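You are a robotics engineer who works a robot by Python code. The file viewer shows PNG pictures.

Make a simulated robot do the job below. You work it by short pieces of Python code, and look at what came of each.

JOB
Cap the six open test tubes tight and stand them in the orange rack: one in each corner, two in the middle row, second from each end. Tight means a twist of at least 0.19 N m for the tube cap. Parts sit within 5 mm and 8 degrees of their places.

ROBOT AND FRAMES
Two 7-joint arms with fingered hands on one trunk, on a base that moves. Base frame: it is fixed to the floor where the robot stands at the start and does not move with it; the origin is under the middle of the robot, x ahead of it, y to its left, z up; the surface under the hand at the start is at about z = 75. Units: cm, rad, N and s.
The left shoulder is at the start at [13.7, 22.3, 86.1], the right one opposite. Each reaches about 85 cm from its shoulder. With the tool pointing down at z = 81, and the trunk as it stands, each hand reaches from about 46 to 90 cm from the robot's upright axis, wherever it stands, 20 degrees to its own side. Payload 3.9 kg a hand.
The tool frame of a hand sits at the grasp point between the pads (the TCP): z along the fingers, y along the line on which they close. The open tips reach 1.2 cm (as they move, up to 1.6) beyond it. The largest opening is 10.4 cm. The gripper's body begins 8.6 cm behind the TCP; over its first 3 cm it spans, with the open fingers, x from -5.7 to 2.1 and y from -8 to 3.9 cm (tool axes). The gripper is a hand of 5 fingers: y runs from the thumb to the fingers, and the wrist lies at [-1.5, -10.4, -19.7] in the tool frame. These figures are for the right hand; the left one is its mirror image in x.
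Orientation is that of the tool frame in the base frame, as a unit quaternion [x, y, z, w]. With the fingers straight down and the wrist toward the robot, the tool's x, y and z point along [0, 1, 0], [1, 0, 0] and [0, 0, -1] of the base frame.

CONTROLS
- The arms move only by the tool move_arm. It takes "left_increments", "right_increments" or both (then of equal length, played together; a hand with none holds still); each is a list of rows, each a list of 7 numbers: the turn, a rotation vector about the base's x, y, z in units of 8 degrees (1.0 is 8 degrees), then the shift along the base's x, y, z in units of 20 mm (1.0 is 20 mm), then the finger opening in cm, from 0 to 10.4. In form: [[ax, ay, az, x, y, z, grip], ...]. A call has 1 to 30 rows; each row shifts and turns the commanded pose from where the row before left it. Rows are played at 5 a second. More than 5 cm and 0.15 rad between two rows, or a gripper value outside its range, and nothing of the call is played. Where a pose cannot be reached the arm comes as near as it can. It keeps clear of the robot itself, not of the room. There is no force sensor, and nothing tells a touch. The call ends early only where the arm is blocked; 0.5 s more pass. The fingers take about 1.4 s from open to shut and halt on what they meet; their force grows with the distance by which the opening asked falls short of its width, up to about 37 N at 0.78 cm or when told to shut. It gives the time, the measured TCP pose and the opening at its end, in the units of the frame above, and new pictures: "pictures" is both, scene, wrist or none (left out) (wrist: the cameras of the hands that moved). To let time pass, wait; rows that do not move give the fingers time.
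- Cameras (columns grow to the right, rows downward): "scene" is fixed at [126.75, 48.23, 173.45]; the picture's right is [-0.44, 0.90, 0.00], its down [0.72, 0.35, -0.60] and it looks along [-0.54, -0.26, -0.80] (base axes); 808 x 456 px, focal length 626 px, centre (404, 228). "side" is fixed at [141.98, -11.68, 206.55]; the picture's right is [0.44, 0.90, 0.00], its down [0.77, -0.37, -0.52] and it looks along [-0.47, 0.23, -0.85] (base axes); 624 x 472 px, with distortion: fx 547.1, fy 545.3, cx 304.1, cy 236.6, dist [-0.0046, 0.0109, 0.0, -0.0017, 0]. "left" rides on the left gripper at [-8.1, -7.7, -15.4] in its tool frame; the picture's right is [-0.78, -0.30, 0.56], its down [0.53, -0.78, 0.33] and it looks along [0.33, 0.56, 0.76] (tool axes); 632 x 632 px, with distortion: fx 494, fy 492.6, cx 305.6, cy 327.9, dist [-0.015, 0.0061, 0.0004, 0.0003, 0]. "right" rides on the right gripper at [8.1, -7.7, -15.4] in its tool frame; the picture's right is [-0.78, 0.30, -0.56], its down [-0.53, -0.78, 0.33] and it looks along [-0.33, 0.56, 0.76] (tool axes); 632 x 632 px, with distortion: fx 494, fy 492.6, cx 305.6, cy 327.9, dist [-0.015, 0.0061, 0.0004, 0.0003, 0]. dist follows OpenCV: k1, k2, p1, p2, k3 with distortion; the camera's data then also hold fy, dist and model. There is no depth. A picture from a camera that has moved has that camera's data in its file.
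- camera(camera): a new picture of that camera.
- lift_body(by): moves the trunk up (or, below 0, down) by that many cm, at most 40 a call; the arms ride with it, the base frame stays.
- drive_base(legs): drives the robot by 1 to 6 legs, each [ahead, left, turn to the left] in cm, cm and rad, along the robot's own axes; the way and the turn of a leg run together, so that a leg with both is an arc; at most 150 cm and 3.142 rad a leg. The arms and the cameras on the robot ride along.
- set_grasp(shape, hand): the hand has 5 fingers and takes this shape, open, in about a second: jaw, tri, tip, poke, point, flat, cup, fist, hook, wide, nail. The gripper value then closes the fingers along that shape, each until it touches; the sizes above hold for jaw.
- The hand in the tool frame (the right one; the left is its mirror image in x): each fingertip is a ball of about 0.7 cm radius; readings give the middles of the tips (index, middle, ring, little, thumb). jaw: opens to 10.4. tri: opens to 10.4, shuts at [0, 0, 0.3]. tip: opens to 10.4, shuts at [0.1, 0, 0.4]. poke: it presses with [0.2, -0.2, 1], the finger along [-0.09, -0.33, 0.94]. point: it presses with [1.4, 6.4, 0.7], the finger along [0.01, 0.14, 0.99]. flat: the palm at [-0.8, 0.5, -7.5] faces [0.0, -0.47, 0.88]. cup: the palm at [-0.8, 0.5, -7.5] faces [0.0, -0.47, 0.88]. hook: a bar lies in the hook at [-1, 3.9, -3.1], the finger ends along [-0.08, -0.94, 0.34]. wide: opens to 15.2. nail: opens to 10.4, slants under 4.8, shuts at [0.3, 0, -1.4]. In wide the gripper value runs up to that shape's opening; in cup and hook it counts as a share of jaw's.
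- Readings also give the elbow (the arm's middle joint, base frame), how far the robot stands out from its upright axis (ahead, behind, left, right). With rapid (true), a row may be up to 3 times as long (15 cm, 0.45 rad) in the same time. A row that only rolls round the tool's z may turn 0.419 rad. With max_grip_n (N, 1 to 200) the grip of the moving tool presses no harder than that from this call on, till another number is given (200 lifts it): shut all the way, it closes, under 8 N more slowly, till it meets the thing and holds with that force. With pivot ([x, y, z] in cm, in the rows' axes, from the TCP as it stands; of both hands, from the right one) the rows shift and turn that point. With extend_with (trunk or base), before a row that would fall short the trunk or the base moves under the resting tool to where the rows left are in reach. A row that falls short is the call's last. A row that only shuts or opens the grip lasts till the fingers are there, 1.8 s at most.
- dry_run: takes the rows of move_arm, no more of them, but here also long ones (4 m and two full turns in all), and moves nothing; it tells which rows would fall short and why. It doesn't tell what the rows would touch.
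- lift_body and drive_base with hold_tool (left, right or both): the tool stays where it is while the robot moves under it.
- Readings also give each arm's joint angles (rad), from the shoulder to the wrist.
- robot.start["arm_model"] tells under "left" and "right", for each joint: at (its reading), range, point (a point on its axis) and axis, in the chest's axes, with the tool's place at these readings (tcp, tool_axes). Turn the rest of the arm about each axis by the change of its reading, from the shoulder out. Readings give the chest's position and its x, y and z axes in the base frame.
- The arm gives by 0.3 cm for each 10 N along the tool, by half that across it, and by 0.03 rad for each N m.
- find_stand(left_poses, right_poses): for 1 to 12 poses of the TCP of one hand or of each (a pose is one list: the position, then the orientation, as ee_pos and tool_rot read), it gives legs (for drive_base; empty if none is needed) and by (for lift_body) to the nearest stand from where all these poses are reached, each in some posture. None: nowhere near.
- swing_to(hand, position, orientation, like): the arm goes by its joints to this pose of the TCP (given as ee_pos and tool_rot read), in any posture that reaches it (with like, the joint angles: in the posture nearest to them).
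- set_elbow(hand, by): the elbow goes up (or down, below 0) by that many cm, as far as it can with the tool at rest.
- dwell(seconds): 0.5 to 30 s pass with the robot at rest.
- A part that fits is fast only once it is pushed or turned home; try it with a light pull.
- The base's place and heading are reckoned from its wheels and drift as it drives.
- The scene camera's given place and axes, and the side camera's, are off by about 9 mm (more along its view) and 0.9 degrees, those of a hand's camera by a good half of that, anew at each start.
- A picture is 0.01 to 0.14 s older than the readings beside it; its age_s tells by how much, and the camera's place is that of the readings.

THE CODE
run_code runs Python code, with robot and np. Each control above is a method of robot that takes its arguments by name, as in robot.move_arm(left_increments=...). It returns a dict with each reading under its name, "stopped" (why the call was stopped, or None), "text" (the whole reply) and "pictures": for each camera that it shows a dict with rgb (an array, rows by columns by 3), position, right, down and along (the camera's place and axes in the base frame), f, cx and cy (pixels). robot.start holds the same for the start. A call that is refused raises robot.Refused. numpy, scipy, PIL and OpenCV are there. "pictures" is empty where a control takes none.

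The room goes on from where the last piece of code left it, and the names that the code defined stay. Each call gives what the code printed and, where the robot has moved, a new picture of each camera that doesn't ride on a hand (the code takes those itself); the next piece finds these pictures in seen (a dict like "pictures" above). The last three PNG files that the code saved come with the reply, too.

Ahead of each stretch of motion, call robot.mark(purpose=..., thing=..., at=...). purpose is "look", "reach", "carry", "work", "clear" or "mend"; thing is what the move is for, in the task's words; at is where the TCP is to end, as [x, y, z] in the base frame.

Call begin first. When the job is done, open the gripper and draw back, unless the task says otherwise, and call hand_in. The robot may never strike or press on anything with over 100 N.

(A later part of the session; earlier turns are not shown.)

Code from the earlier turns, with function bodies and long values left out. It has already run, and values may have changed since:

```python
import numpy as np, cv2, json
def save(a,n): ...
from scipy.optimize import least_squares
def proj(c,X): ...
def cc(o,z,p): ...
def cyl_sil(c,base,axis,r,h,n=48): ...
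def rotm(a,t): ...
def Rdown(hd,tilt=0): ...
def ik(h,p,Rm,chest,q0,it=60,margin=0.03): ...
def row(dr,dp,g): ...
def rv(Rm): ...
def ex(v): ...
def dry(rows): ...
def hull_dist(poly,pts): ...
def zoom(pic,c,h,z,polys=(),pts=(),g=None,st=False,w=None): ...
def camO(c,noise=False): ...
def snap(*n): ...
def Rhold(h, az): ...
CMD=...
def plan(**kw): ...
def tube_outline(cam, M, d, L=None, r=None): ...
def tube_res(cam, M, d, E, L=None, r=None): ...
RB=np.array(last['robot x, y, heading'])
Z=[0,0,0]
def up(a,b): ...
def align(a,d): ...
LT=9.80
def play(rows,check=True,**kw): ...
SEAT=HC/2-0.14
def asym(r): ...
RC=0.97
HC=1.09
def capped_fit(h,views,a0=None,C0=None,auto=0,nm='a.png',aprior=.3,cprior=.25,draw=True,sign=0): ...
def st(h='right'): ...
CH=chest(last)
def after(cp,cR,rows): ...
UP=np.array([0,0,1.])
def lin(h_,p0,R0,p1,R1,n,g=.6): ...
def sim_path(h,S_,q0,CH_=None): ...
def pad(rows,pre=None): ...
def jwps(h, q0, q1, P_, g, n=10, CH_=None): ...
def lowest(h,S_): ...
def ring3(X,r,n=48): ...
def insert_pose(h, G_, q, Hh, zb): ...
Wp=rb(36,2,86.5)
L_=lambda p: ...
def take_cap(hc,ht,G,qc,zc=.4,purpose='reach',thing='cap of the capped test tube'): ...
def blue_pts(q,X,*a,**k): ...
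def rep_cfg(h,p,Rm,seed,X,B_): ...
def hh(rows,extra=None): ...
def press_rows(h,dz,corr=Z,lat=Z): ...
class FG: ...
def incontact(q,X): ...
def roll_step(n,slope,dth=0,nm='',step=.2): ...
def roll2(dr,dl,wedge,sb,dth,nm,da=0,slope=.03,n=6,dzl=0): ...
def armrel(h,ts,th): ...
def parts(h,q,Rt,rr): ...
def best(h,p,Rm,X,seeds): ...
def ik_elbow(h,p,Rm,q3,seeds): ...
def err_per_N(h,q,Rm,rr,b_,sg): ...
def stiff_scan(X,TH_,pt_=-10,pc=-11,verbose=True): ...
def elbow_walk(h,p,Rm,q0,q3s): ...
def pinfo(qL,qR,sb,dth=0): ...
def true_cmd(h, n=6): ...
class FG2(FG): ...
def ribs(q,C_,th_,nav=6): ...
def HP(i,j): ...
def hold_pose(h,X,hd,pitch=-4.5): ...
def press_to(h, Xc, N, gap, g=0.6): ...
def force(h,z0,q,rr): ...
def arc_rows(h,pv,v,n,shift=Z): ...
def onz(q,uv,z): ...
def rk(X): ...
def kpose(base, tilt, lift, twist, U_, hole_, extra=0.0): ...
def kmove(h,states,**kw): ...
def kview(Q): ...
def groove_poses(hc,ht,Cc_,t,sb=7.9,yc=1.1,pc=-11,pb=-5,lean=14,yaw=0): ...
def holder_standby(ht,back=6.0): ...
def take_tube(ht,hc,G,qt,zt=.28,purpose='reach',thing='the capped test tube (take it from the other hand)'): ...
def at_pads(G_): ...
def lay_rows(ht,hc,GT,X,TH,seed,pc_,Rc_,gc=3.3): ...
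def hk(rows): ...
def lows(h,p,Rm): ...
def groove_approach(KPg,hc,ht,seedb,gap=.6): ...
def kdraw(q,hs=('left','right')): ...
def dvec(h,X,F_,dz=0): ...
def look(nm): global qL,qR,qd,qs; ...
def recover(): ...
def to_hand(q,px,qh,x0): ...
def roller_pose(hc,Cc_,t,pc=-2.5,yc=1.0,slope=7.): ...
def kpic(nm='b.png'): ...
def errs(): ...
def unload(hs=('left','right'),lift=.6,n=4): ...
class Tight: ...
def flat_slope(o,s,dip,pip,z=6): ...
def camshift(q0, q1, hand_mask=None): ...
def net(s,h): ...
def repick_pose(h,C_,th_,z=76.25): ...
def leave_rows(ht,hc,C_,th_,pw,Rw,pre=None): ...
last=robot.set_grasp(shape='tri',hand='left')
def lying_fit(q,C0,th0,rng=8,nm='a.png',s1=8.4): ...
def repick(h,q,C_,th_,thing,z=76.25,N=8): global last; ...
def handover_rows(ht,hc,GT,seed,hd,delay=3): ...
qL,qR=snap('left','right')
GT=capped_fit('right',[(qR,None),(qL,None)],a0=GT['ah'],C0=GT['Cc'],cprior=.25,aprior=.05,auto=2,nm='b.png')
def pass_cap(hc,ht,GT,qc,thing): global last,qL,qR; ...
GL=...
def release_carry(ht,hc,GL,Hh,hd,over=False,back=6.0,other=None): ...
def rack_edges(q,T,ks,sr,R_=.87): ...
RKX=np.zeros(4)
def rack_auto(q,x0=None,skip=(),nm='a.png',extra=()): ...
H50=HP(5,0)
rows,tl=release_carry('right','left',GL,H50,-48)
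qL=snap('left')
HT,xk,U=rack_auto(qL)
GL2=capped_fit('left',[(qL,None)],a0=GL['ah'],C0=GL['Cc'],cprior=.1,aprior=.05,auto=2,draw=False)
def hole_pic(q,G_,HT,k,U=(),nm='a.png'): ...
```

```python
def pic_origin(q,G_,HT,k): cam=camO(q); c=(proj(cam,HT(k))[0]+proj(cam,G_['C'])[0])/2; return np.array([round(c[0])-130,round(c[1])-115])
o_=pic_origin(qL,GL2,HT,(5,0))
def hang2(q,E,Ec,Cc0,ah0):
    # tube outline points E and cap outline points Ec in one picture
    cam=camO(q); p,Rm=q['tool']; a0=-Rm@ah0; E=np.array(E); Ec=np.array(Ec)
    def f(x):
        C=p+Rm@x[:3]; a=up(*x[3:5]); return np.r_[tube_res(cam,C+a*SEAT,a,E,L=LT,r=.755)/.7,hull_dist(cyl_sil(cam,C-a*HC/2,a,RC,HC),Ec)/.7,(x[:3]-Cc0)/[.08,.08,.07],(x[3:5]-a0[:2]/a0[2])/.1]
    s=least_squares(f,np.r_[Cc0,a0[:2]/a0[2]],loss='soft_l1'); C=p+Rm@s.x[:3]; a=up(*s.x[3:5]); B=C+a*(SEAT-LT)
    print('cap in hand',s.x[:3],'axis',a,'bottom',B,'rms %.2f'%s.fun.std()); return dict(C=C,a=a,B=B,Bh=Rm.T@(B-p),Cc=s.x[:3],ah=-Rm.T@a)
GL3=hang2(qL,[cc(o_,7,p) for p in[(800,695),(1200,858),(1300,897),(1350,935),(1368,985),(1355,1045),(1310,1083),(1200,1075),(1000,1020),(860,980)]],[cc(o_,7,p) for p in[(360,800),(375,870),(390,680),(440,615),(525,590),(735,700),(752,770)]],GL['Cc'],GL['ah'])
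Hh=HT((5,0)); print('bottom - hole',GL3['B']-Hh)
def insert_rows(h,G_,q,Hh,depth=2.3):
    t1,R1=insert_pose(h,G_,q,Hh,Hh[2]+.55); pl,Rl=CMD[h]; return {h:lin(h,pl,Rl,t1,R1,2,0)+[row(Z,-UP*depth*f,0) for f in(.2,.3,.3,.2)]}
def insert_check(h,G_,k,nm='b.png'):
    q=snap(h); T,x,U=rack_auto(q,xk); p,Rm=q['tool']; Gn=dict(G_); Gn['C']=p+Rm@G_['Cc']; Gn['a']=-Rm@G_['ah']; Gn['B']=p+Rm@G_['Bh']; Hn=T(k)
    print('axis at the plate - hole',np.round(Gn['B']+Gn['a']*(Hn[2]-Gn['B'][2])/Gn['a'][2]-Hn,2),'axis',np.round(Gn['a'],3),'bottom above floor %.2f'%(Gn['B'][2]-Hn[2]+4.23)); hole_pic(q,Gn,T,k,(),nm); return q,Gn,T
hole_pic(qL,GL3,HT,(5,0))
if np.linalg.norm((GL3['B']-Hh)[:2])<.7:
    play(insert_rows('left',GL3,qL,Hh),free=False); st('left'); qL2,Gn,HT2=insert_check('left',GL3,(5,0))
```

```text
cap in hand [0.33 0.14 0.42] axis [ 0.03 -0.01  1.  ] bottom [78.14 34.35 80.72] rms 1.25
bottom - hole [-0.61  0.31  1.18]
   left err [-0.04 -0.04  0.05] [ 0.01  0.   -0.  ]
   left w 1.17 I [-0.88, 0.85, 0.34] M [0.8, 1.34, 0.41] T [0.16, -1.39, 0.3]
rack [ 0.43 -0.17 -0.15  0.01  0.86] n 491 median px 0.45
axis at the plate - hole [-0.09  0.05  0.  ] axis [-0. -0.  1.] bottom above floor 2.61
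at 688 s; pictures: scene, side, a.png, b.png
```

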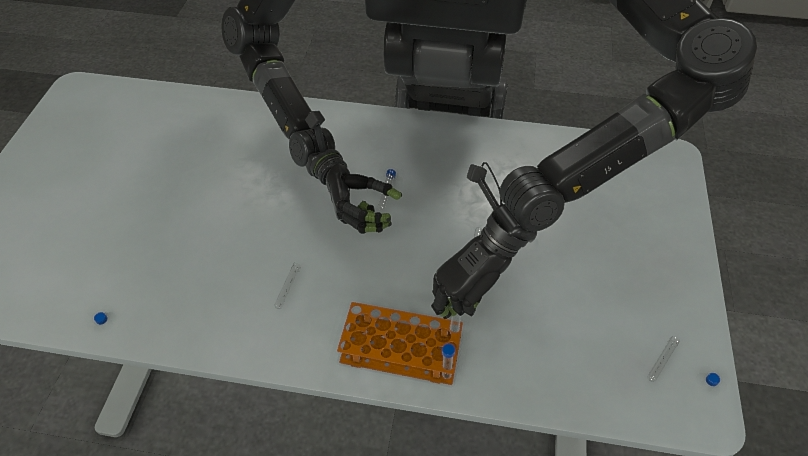

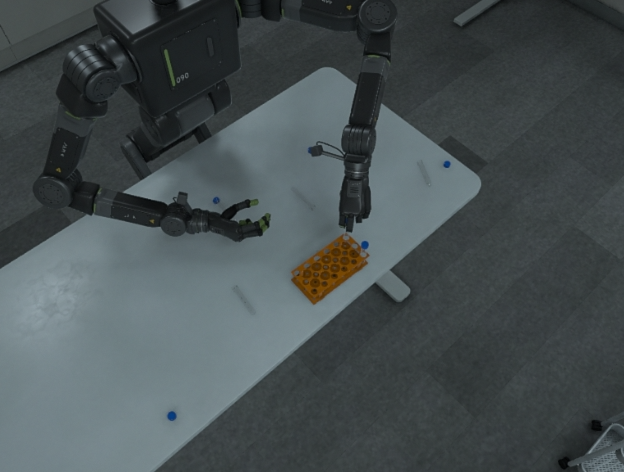

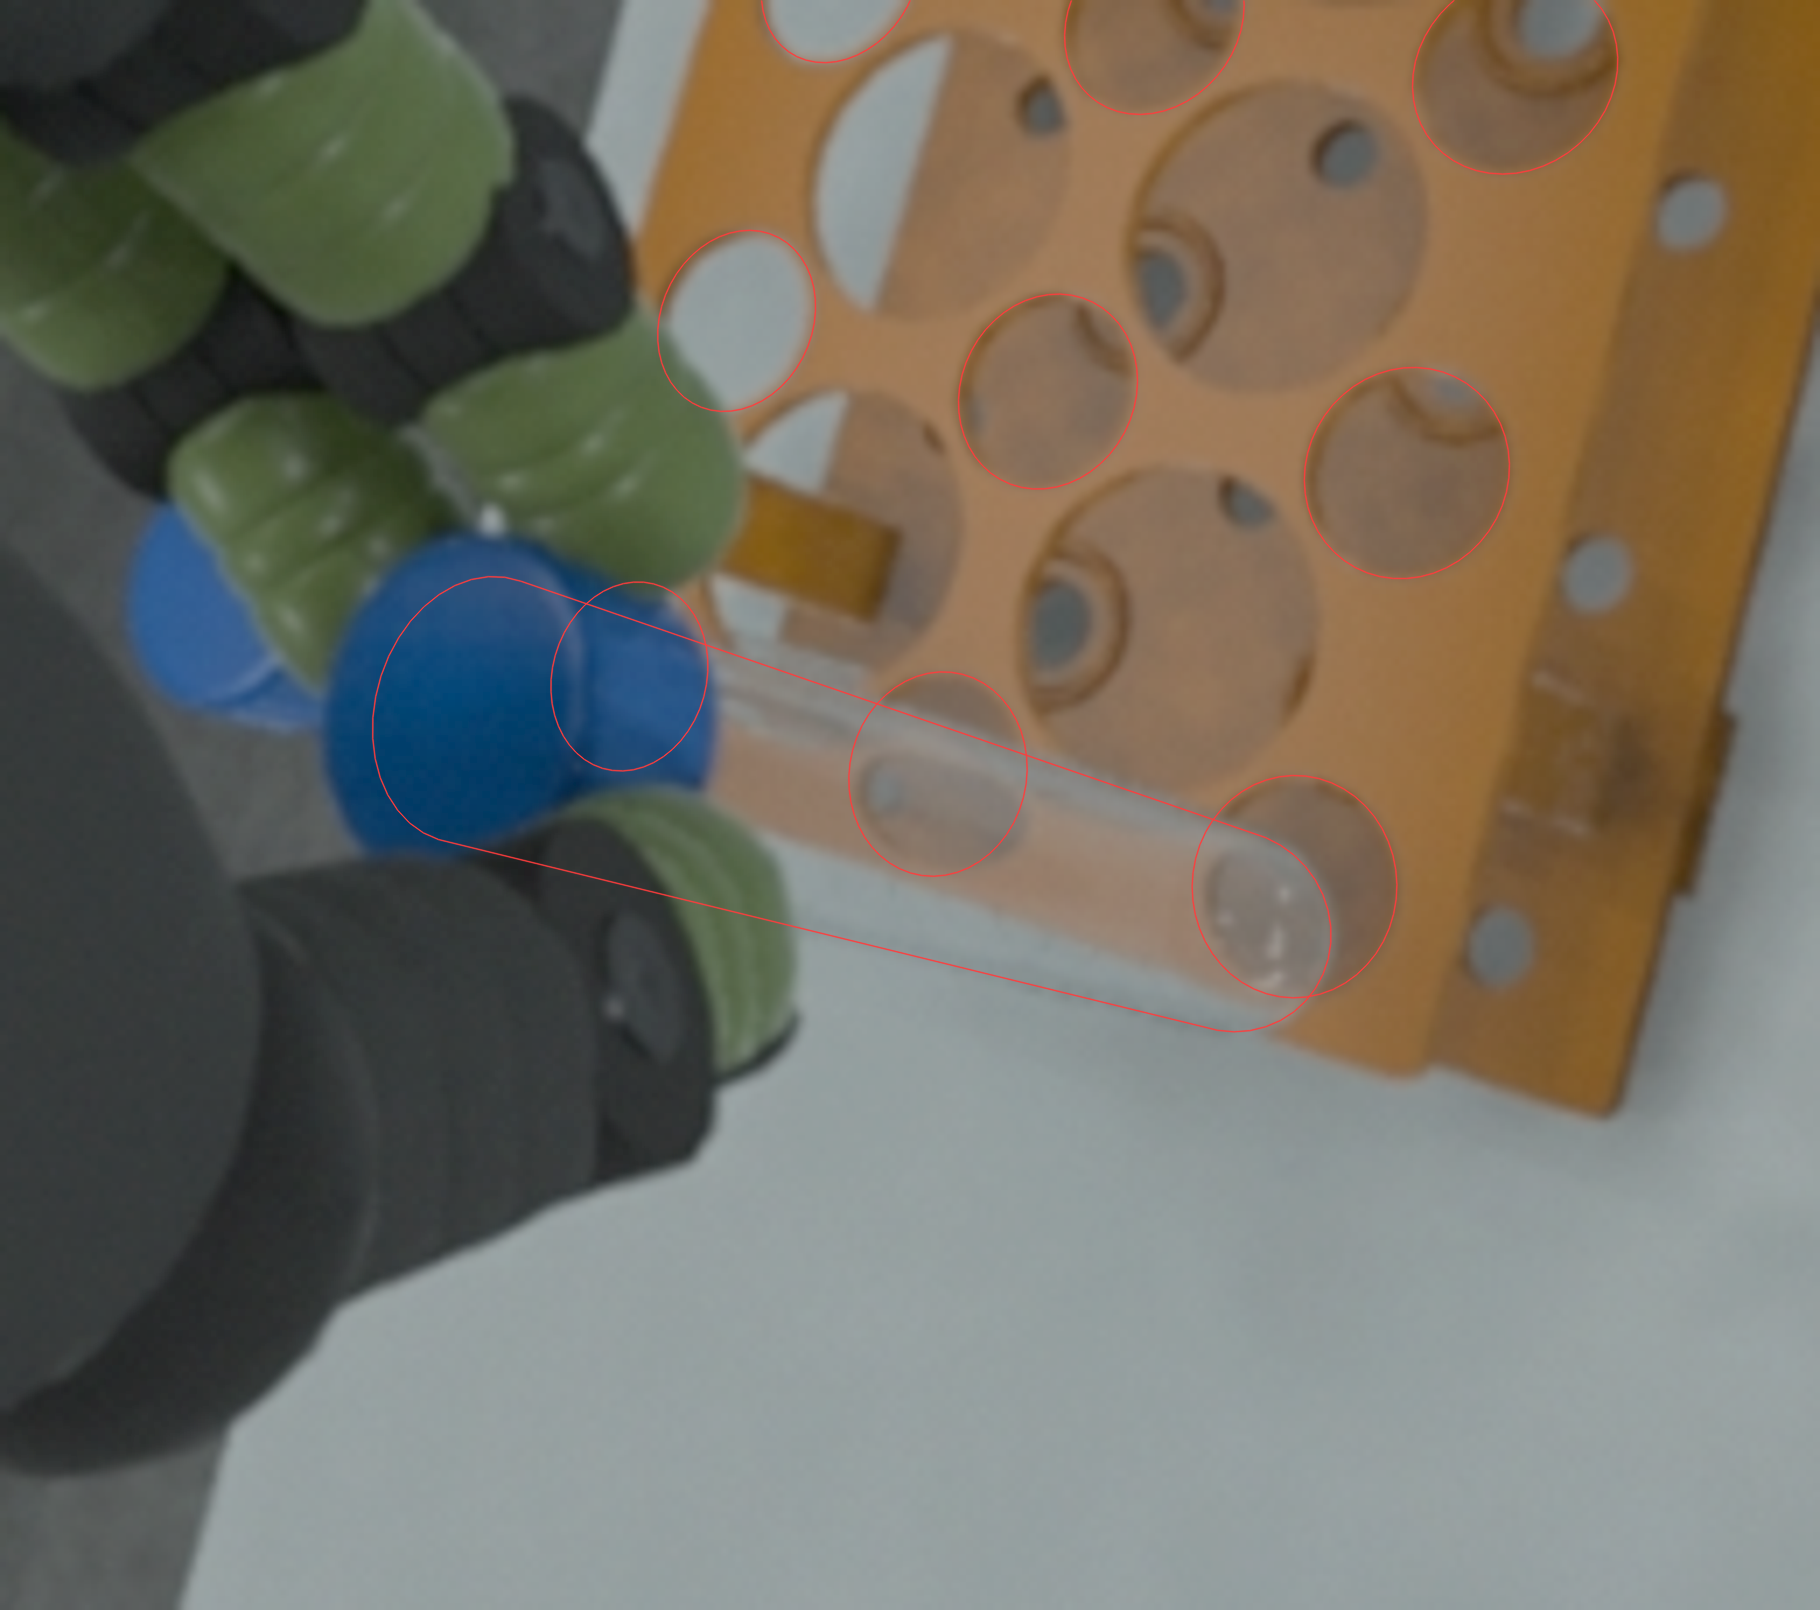

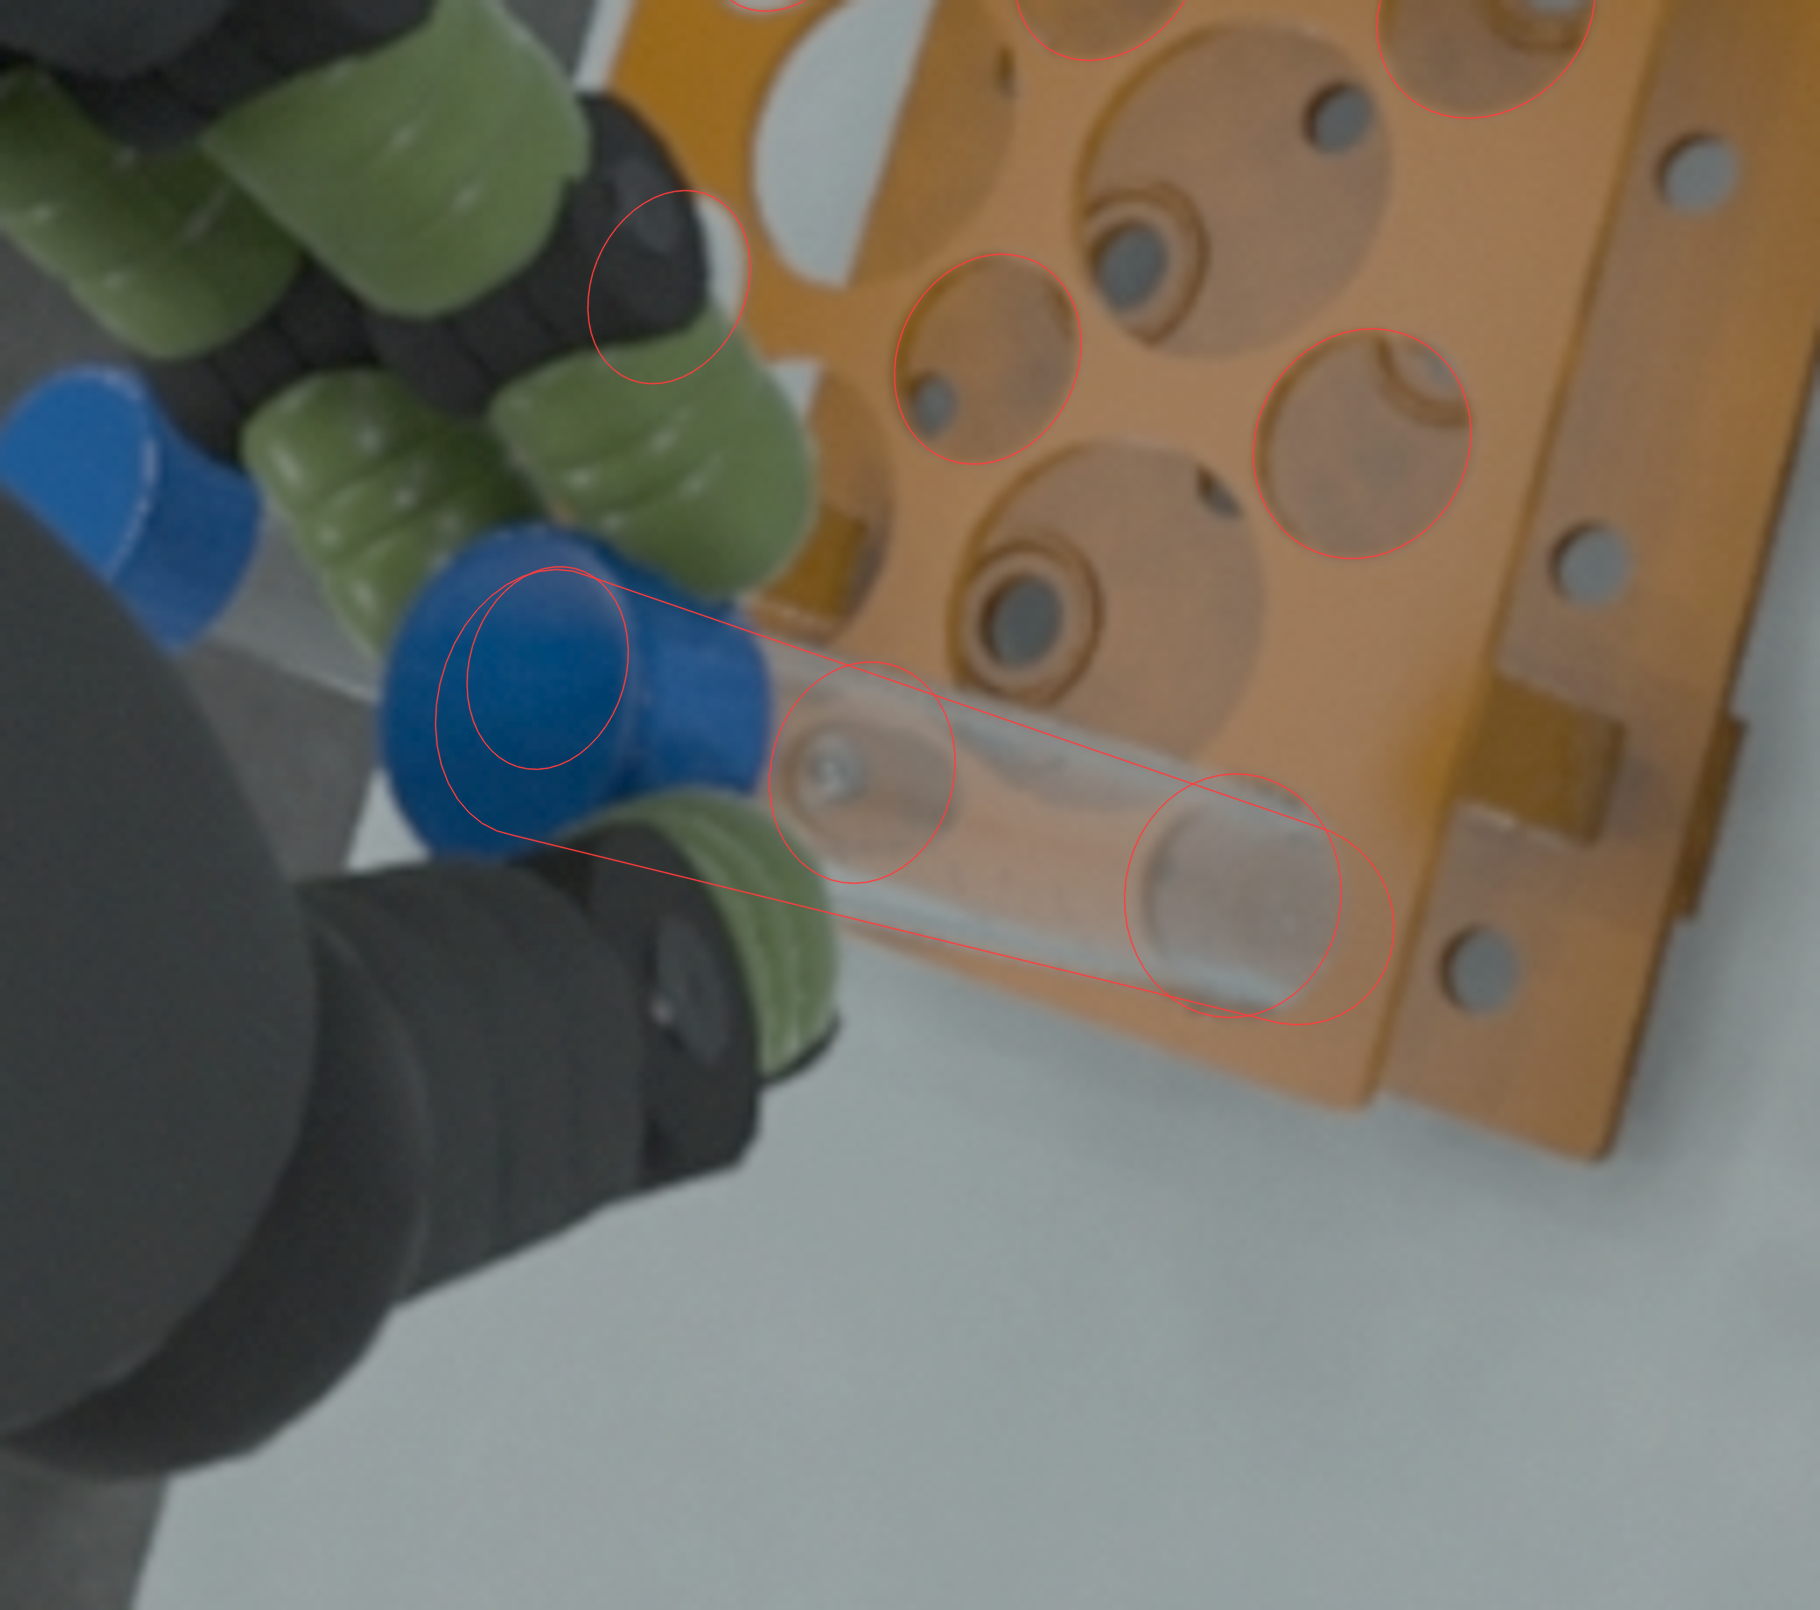

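```python
def set_down(h,Gn,T,k,thing,extra=-.1):
    Hn=T(k); dz=Gn['B'][2]-Hn[2]+4.23+extra; e=(Hn-Gn['B'])*[.7,.7,0]
    play({h:[row(Z,(e-UP*dz)*f,0) for f in(.24,.28,.25,.15,.08)]},free=False)
    robot.mark(purpose='clear',thing=thing,at=[float(v) for v in CMD[h][0]+UP*4])
    play({h:[row(Z,Z,3.2)]},free=False)
set_down('left',Gn,HT2,(5,0),'let go of the second tube in the rack'); RKX=np.array([.43,-.17,-.1,.008])
p,Rm=CMD['left']; R3=Rdown(RB[2]-np.radians(48)); p3=np.r_[HT2((5,2))[:2],88.6]
rows,S=plan(v=1.8,smooth=1.2,left=[(p+UP*3.6,Rm,3.2),(p3+UP*.3,R3,3.3),(p3,R3,3.3)]); print(len(rows['left']),np.round([s_[0] for s_ in S['left']],1).tolist())
robot.mark(purpose='mend',thing='cap of the first tube (take it out to tighten it more)',at=[float(v) for v in p3])
play(rows); qL,qs=snap('left','scene'); HT,xk,U=rack_auto(qL)
def standing_fit(q,Hh,nm=None):
    # a capped tube standing in its hole: cap outline plus the hole it passes through
    cam=camO(q); C0=Hh+UP*5.2; B=blue_pts(q,C0,50); B=B[np.abs(hull_dist(cyl_sil(cam,C0-UP*HC/2,UP,RC,HC),B))<22]
    def un(x): C=x[:3]; a=C-(Hh+np.r_[x[3:5],0]); return C,a/np.linalg.norm(a)
    def f(x):
        C,a=un(x); return np.r_[asym((hull_dist(cyl_sil(cam,C-a*HC/2,a,RC,HC),B)-x[5])/.5)*.4,(C[2]-C0[2])/.08,x[3:5]/.07,x[5]/.5]
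    s=least_squares(f,np.r_[C0,0,0,0],loss='soft_l1'); C,a=un(s.x); p,Rm=q['tool']; Bm=C+a*(SEAT-LT)
    print('cap',np.round(C,2),'tilt %.1f'%np.degrees(np.arccos(a[2])),'cap - hole',np.round(C-Hh,2),'cost %.1f/%d'%(s.cost,len(B))); return dict(C=C,a=a,B=Bm,Cc=Rm.T@(C-p),ah=-Rm.T@a,Bh=Rm.T@(Bm-p),pts=B)
G3=standing_fit(qL,HT((5,2))); hole_pic(qL,G3,HT,(5,2),G3['pts'])
save(zoom(qs,(450,335),45,10,g=.7),'b.png')
```

```text
left err [-0.06  0.02  0.24] [ 0.01  0.   -0.  ]
   left err [-0.05  0.    0.22] [ 0.01  0.   -0.  ]
7 [[78.4, 33.8, 85.2], [78.4, 33.8, 86.0], [78.5, 33.8, 87.8], [79.6, 34.1, 88.8], [81.3, 34.5, 88.8], [82.9, 34.9, 88.9], [84.6, 35.3, 88.8], [85.4, 35.6, 88.6]]
   left err [ 0.02 -0.07 -0.05] [ 0.01  0.   -0.  ]
rack [ 0.45 -0.31 -0.15  0.01  0.87] n 479 median px 0.61
cap [85.47 35.26 84.8 ] tilt 1.9 cap - hole [ 0.08 -0.16  5.21] cost 1.1/75
at 693 s; pictures: scene, side, a.png, b.png
```

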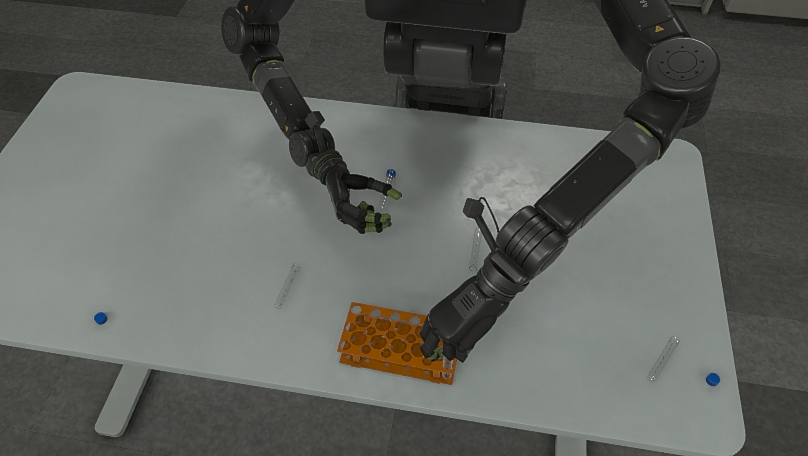

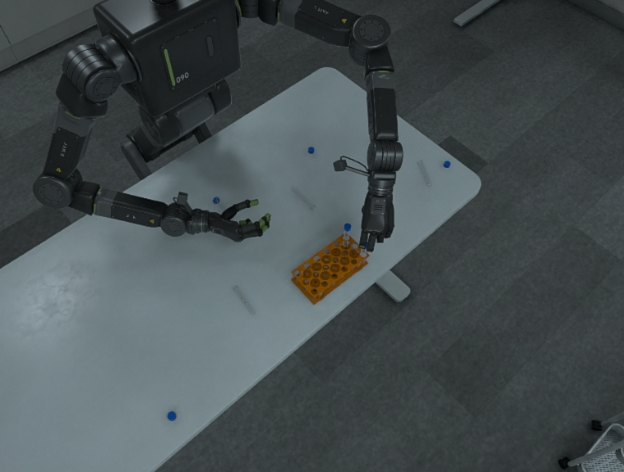

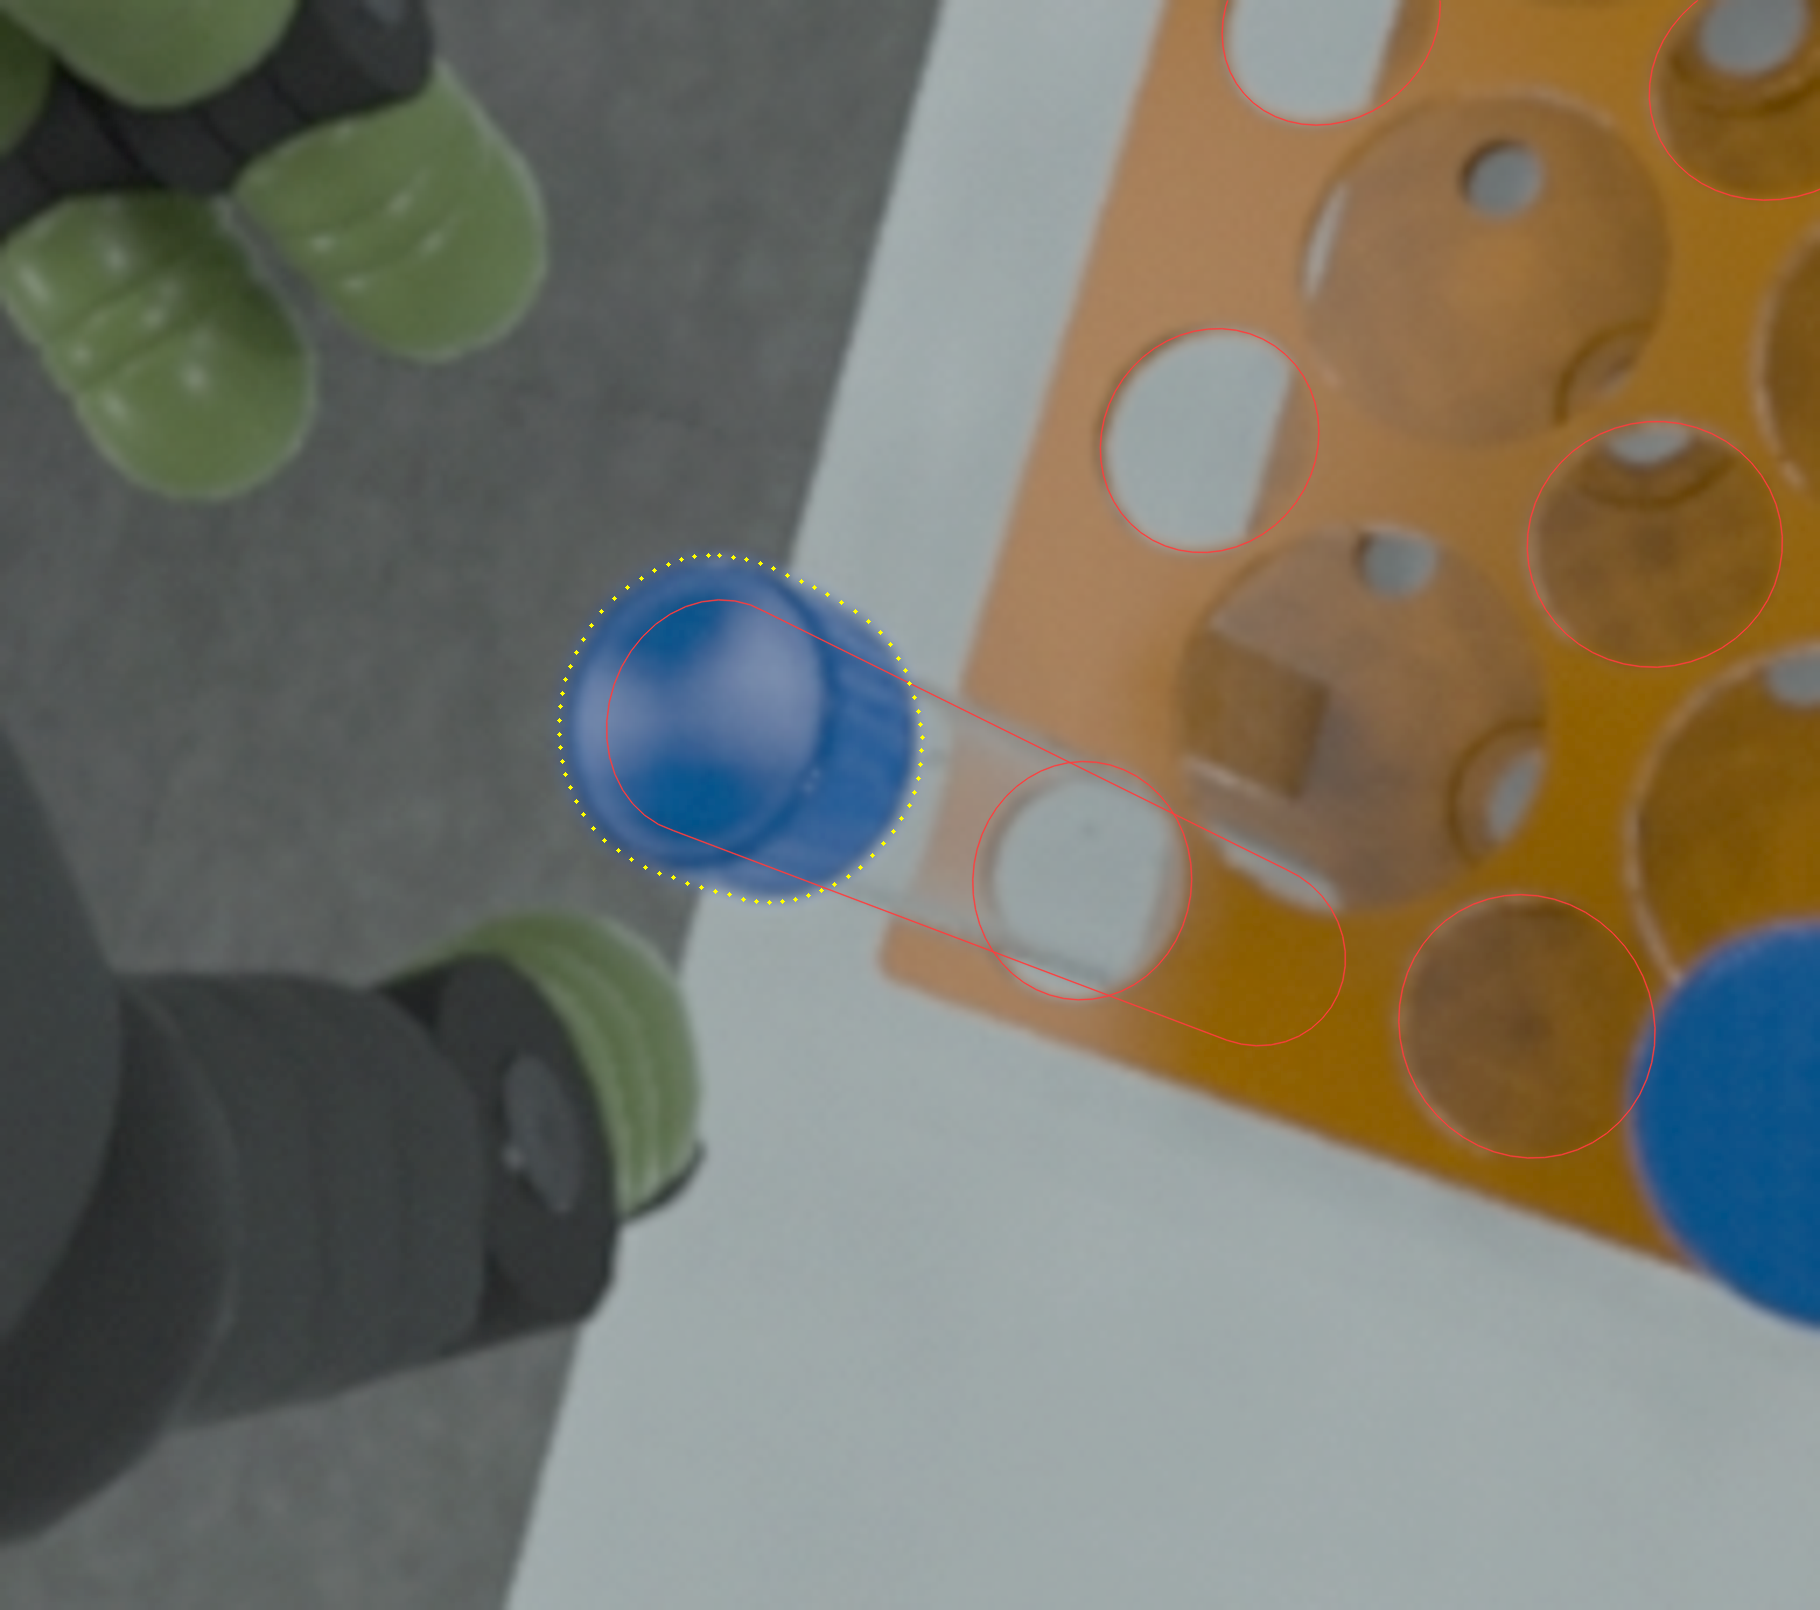

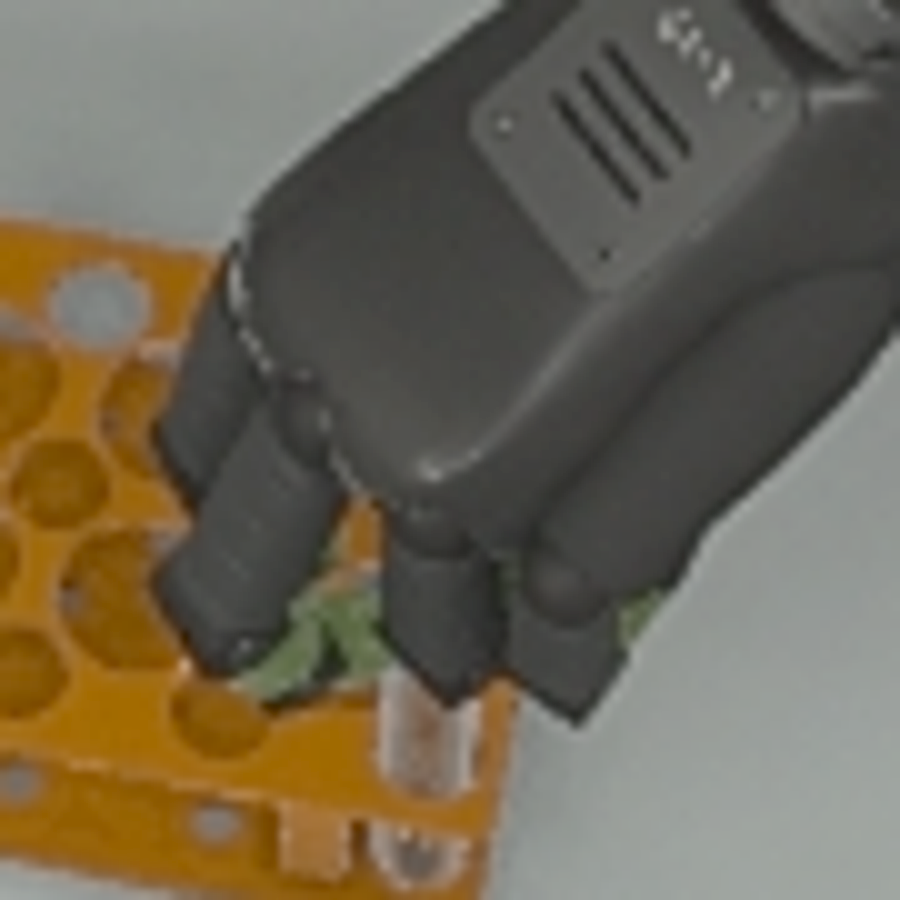

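```python
pl,Rl=CMD['left']; R2=align(-qL['tool'][1][:,2],G3['a'])@Rl; tp=pl+(G3['C']-R2@np.array([0,.06,.42])-qL['tool'][0])
rows,S=plan(v=1.1,smooth=1,left=[(tp+G3['a']*1.6,R2,3.2),(tp,R2,3.0)]); play(rows,free=False)
qL=snap('left'); HT,xk,U=rack_auto(qL,xk); G3=standing_fit(qL,HT((5,2))); print('cap in hand',G3['Cc'])
c=G3['Cc']
if abs(c[0])<.22 and abs(c[1]-.06)<.22 and .18<c[2]<.7:
    play({'left':[row(Z,Z,0)]},free=False,max_grip_n=15); last=robot.dwell(seconds=.5); st('left'); qL=snap('left'); G3=standing_fit(qL,HT((5,2))); print('cap in hand',G3['Cc'],G3['ah'])
hole_pic(qL,G3,HT,(5,2),G3['pts'])
```

```text
left err [-0.08  0.    0.03] [ 0.01  0.   -0.  ]
rack [ 0.41 -0.15 -0.21  0.02  0.85] n 490 median px 0.62
cap [85.45 35.39 84.74] tilt 2.3 cap - hole [ 0.14 -0.19  5.2 ] cost 1.7/84
cap in hand [0.03 0.04 0.5 ]
   left err [-0.07  0.01  0.05] [ 0.01  0.   -0.  ]
   left w 0.79 I [-0.96, 1.07, 0.52] M [0.89, 1.32, 0.43] T [0.15, -1.53, 0.32]
cap [85.63 35.41 84.74] tilt 4.0 cap - hole [ 0.32 -0.17  5.21] cost 2.8/44
cap in hand [0.14 0.18 0.52] [-0.02 -0.04  1.  ]
at 696 s; pictures: scene, side, a.png
```

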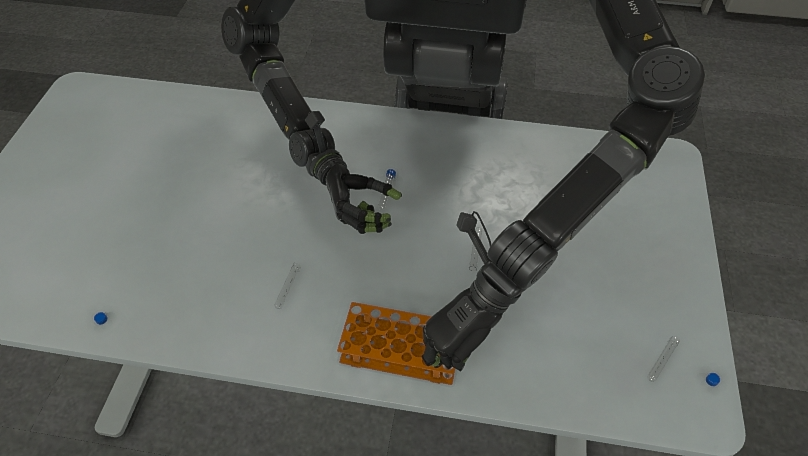

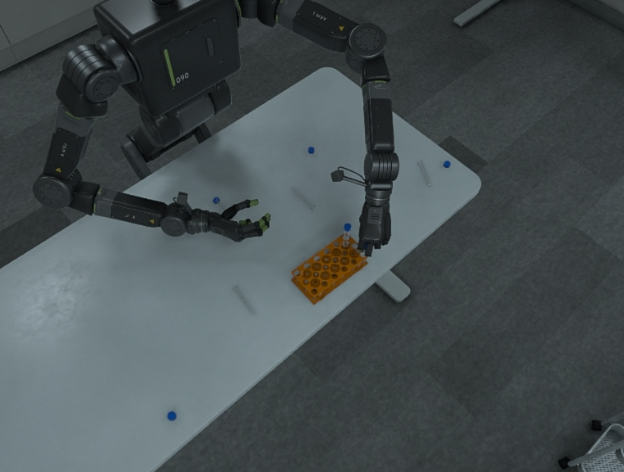

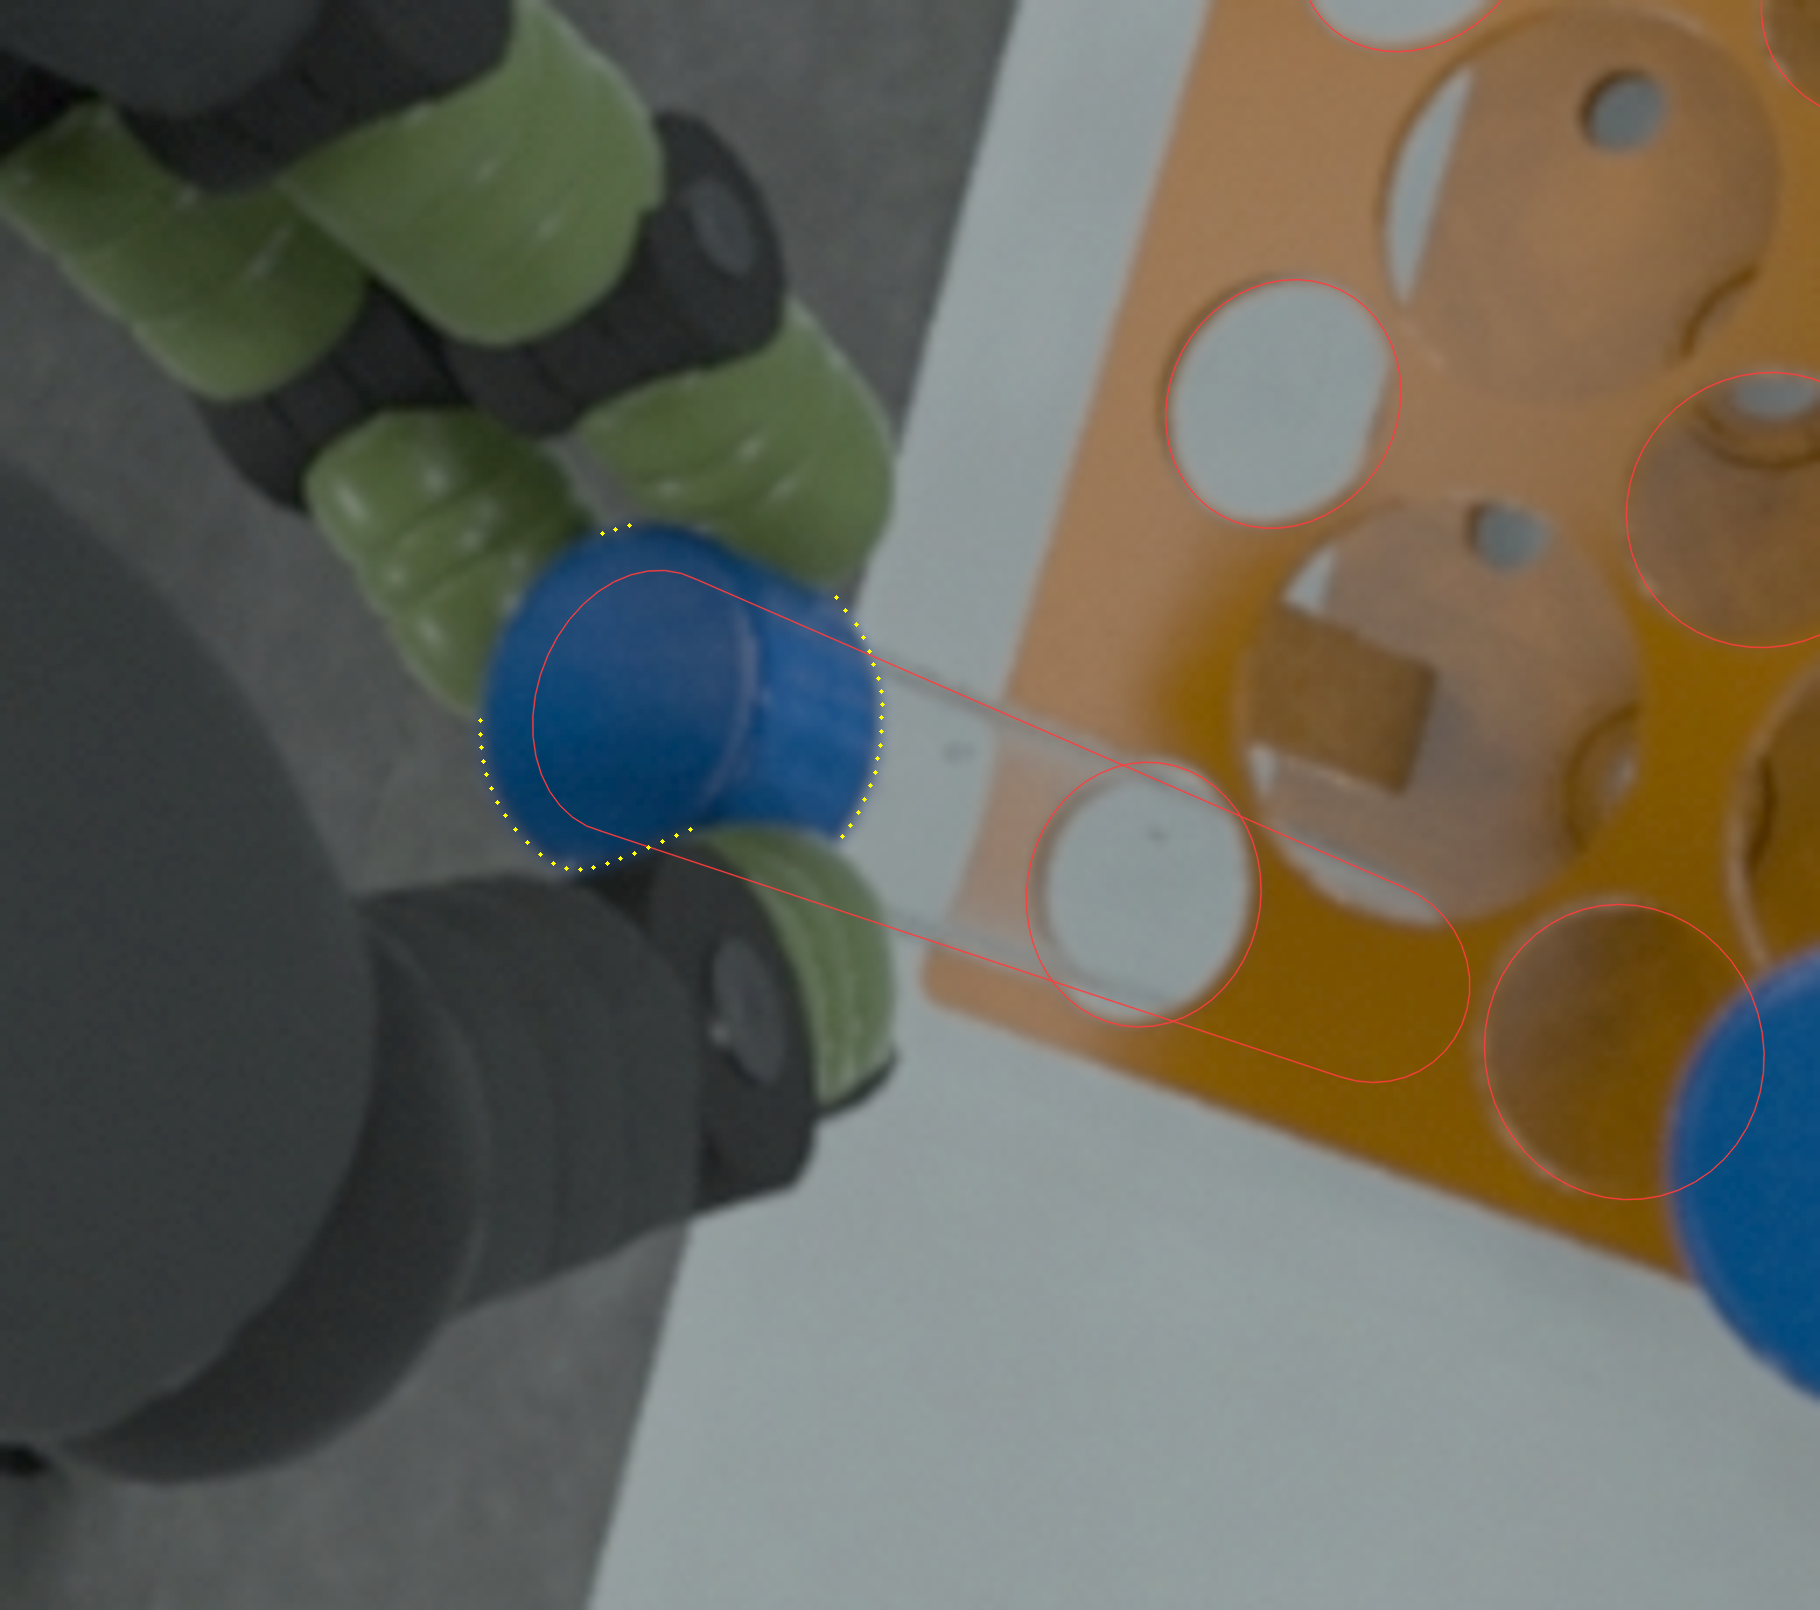

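```python
pl,Rl=CMD['left']; RHL=Rdown(RB[2]-np.radians(45)); RHL=align(-RHL@G3['ah'],UP*1.)@RHL; pT=Wp+UP*4.85-RHL@G3['Cc']
pre=[row(Z,G3['a']*z,0) for z in(.4,.9,1.3,1.6,1.7)]; s0=after(pl,Rl,pre)
r2,S2=plan(v=2.2,smooth=1.5,start={'left':s0},left=[(s0[0]+[-.8,-1.2,.8],RHL,0),(np.array([80.,27.5,92]),RHL,0),(pT,RHL,0)])
rows={'left':pre+r2['left']}; print(len(rows['left']),hh(rows,('left',G3['Cc'],G3['ah']))[-3:],'to T1',min(np.linalg.norm(s_[0][:2]-HT((5,0))[:2]) for s_ in S2['left']))
robot.mark(purpose='mend',thing='first tube (out of the rack to the other hand, to tighten its cap more)',at=[float(v) for v in pT])
play(rows); st('left'); qL,qR=snap('left','right')
G=capped_fit('left',[(qL,None),(qR,None)],a0=G3['ah'],C0=G3['Cc'],cprior=.15,aprior=.06,auto=2,nm='b.png')
if np.abs(G['off']).max()<.35 and G['a'][2]>.99: m,G2=take_tube('right','left',G,qR,zt=.25,purpose='mend')
```

```text
20 [4.1 3.9 3.9] to T1 5.023410843014514
   left err [-0.14 -0.01  0.13] [0.01 0.   0.  ]
   left w 0.91 I [-0.87, 1.08, 0.5] M [0.97, 1.17, 0.34] T [0.15, -1.53, 0.32]
cap in hand [0.05 0.05 0.3 ] axis in hand [0.07 0.   1.  ] sd [0.04 0.04 0.08 0.   0.  ] 
  C [63.6  21.29 91.66] a [-0.07 -0.06  1.  ] (5.6 deg off vertical) bottom [64.28 21.9  82.31] off [ 0.    0.13  0.04 -0.35 -0.13] cost 19.4/126
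   right err [-0.03  0.    0.04] [-0.01 -0.    0.  ]
cap in hand [0.04 0.05 0.23] axis in hand [ 0.05 -0.01  1.  ] sd [0.04 0.04 0.07 0.01 0.01] 
  C [63.63 21.32 91.7 ] a [-0.05 -0.06  1.  ] (4.6 deg off vertical) bottom [64.11 21.89 82.33] off [ 0.05  0.08  0.1  -0.19 -0.1 ] cost 19.2/100
tube at the pads [ 0.   -0.17  0.28] cap [ 4.89 -0.05  0.25] axis [ 1.    0.02 -0.01]
   right w 2.99 I [0.89, 2.19, 0.4] M [-0.89, 2.22, 0.36] T [0.01, -2.27, 0.26]
at 702 s; pictures: scene, side, b.png, a.png
```

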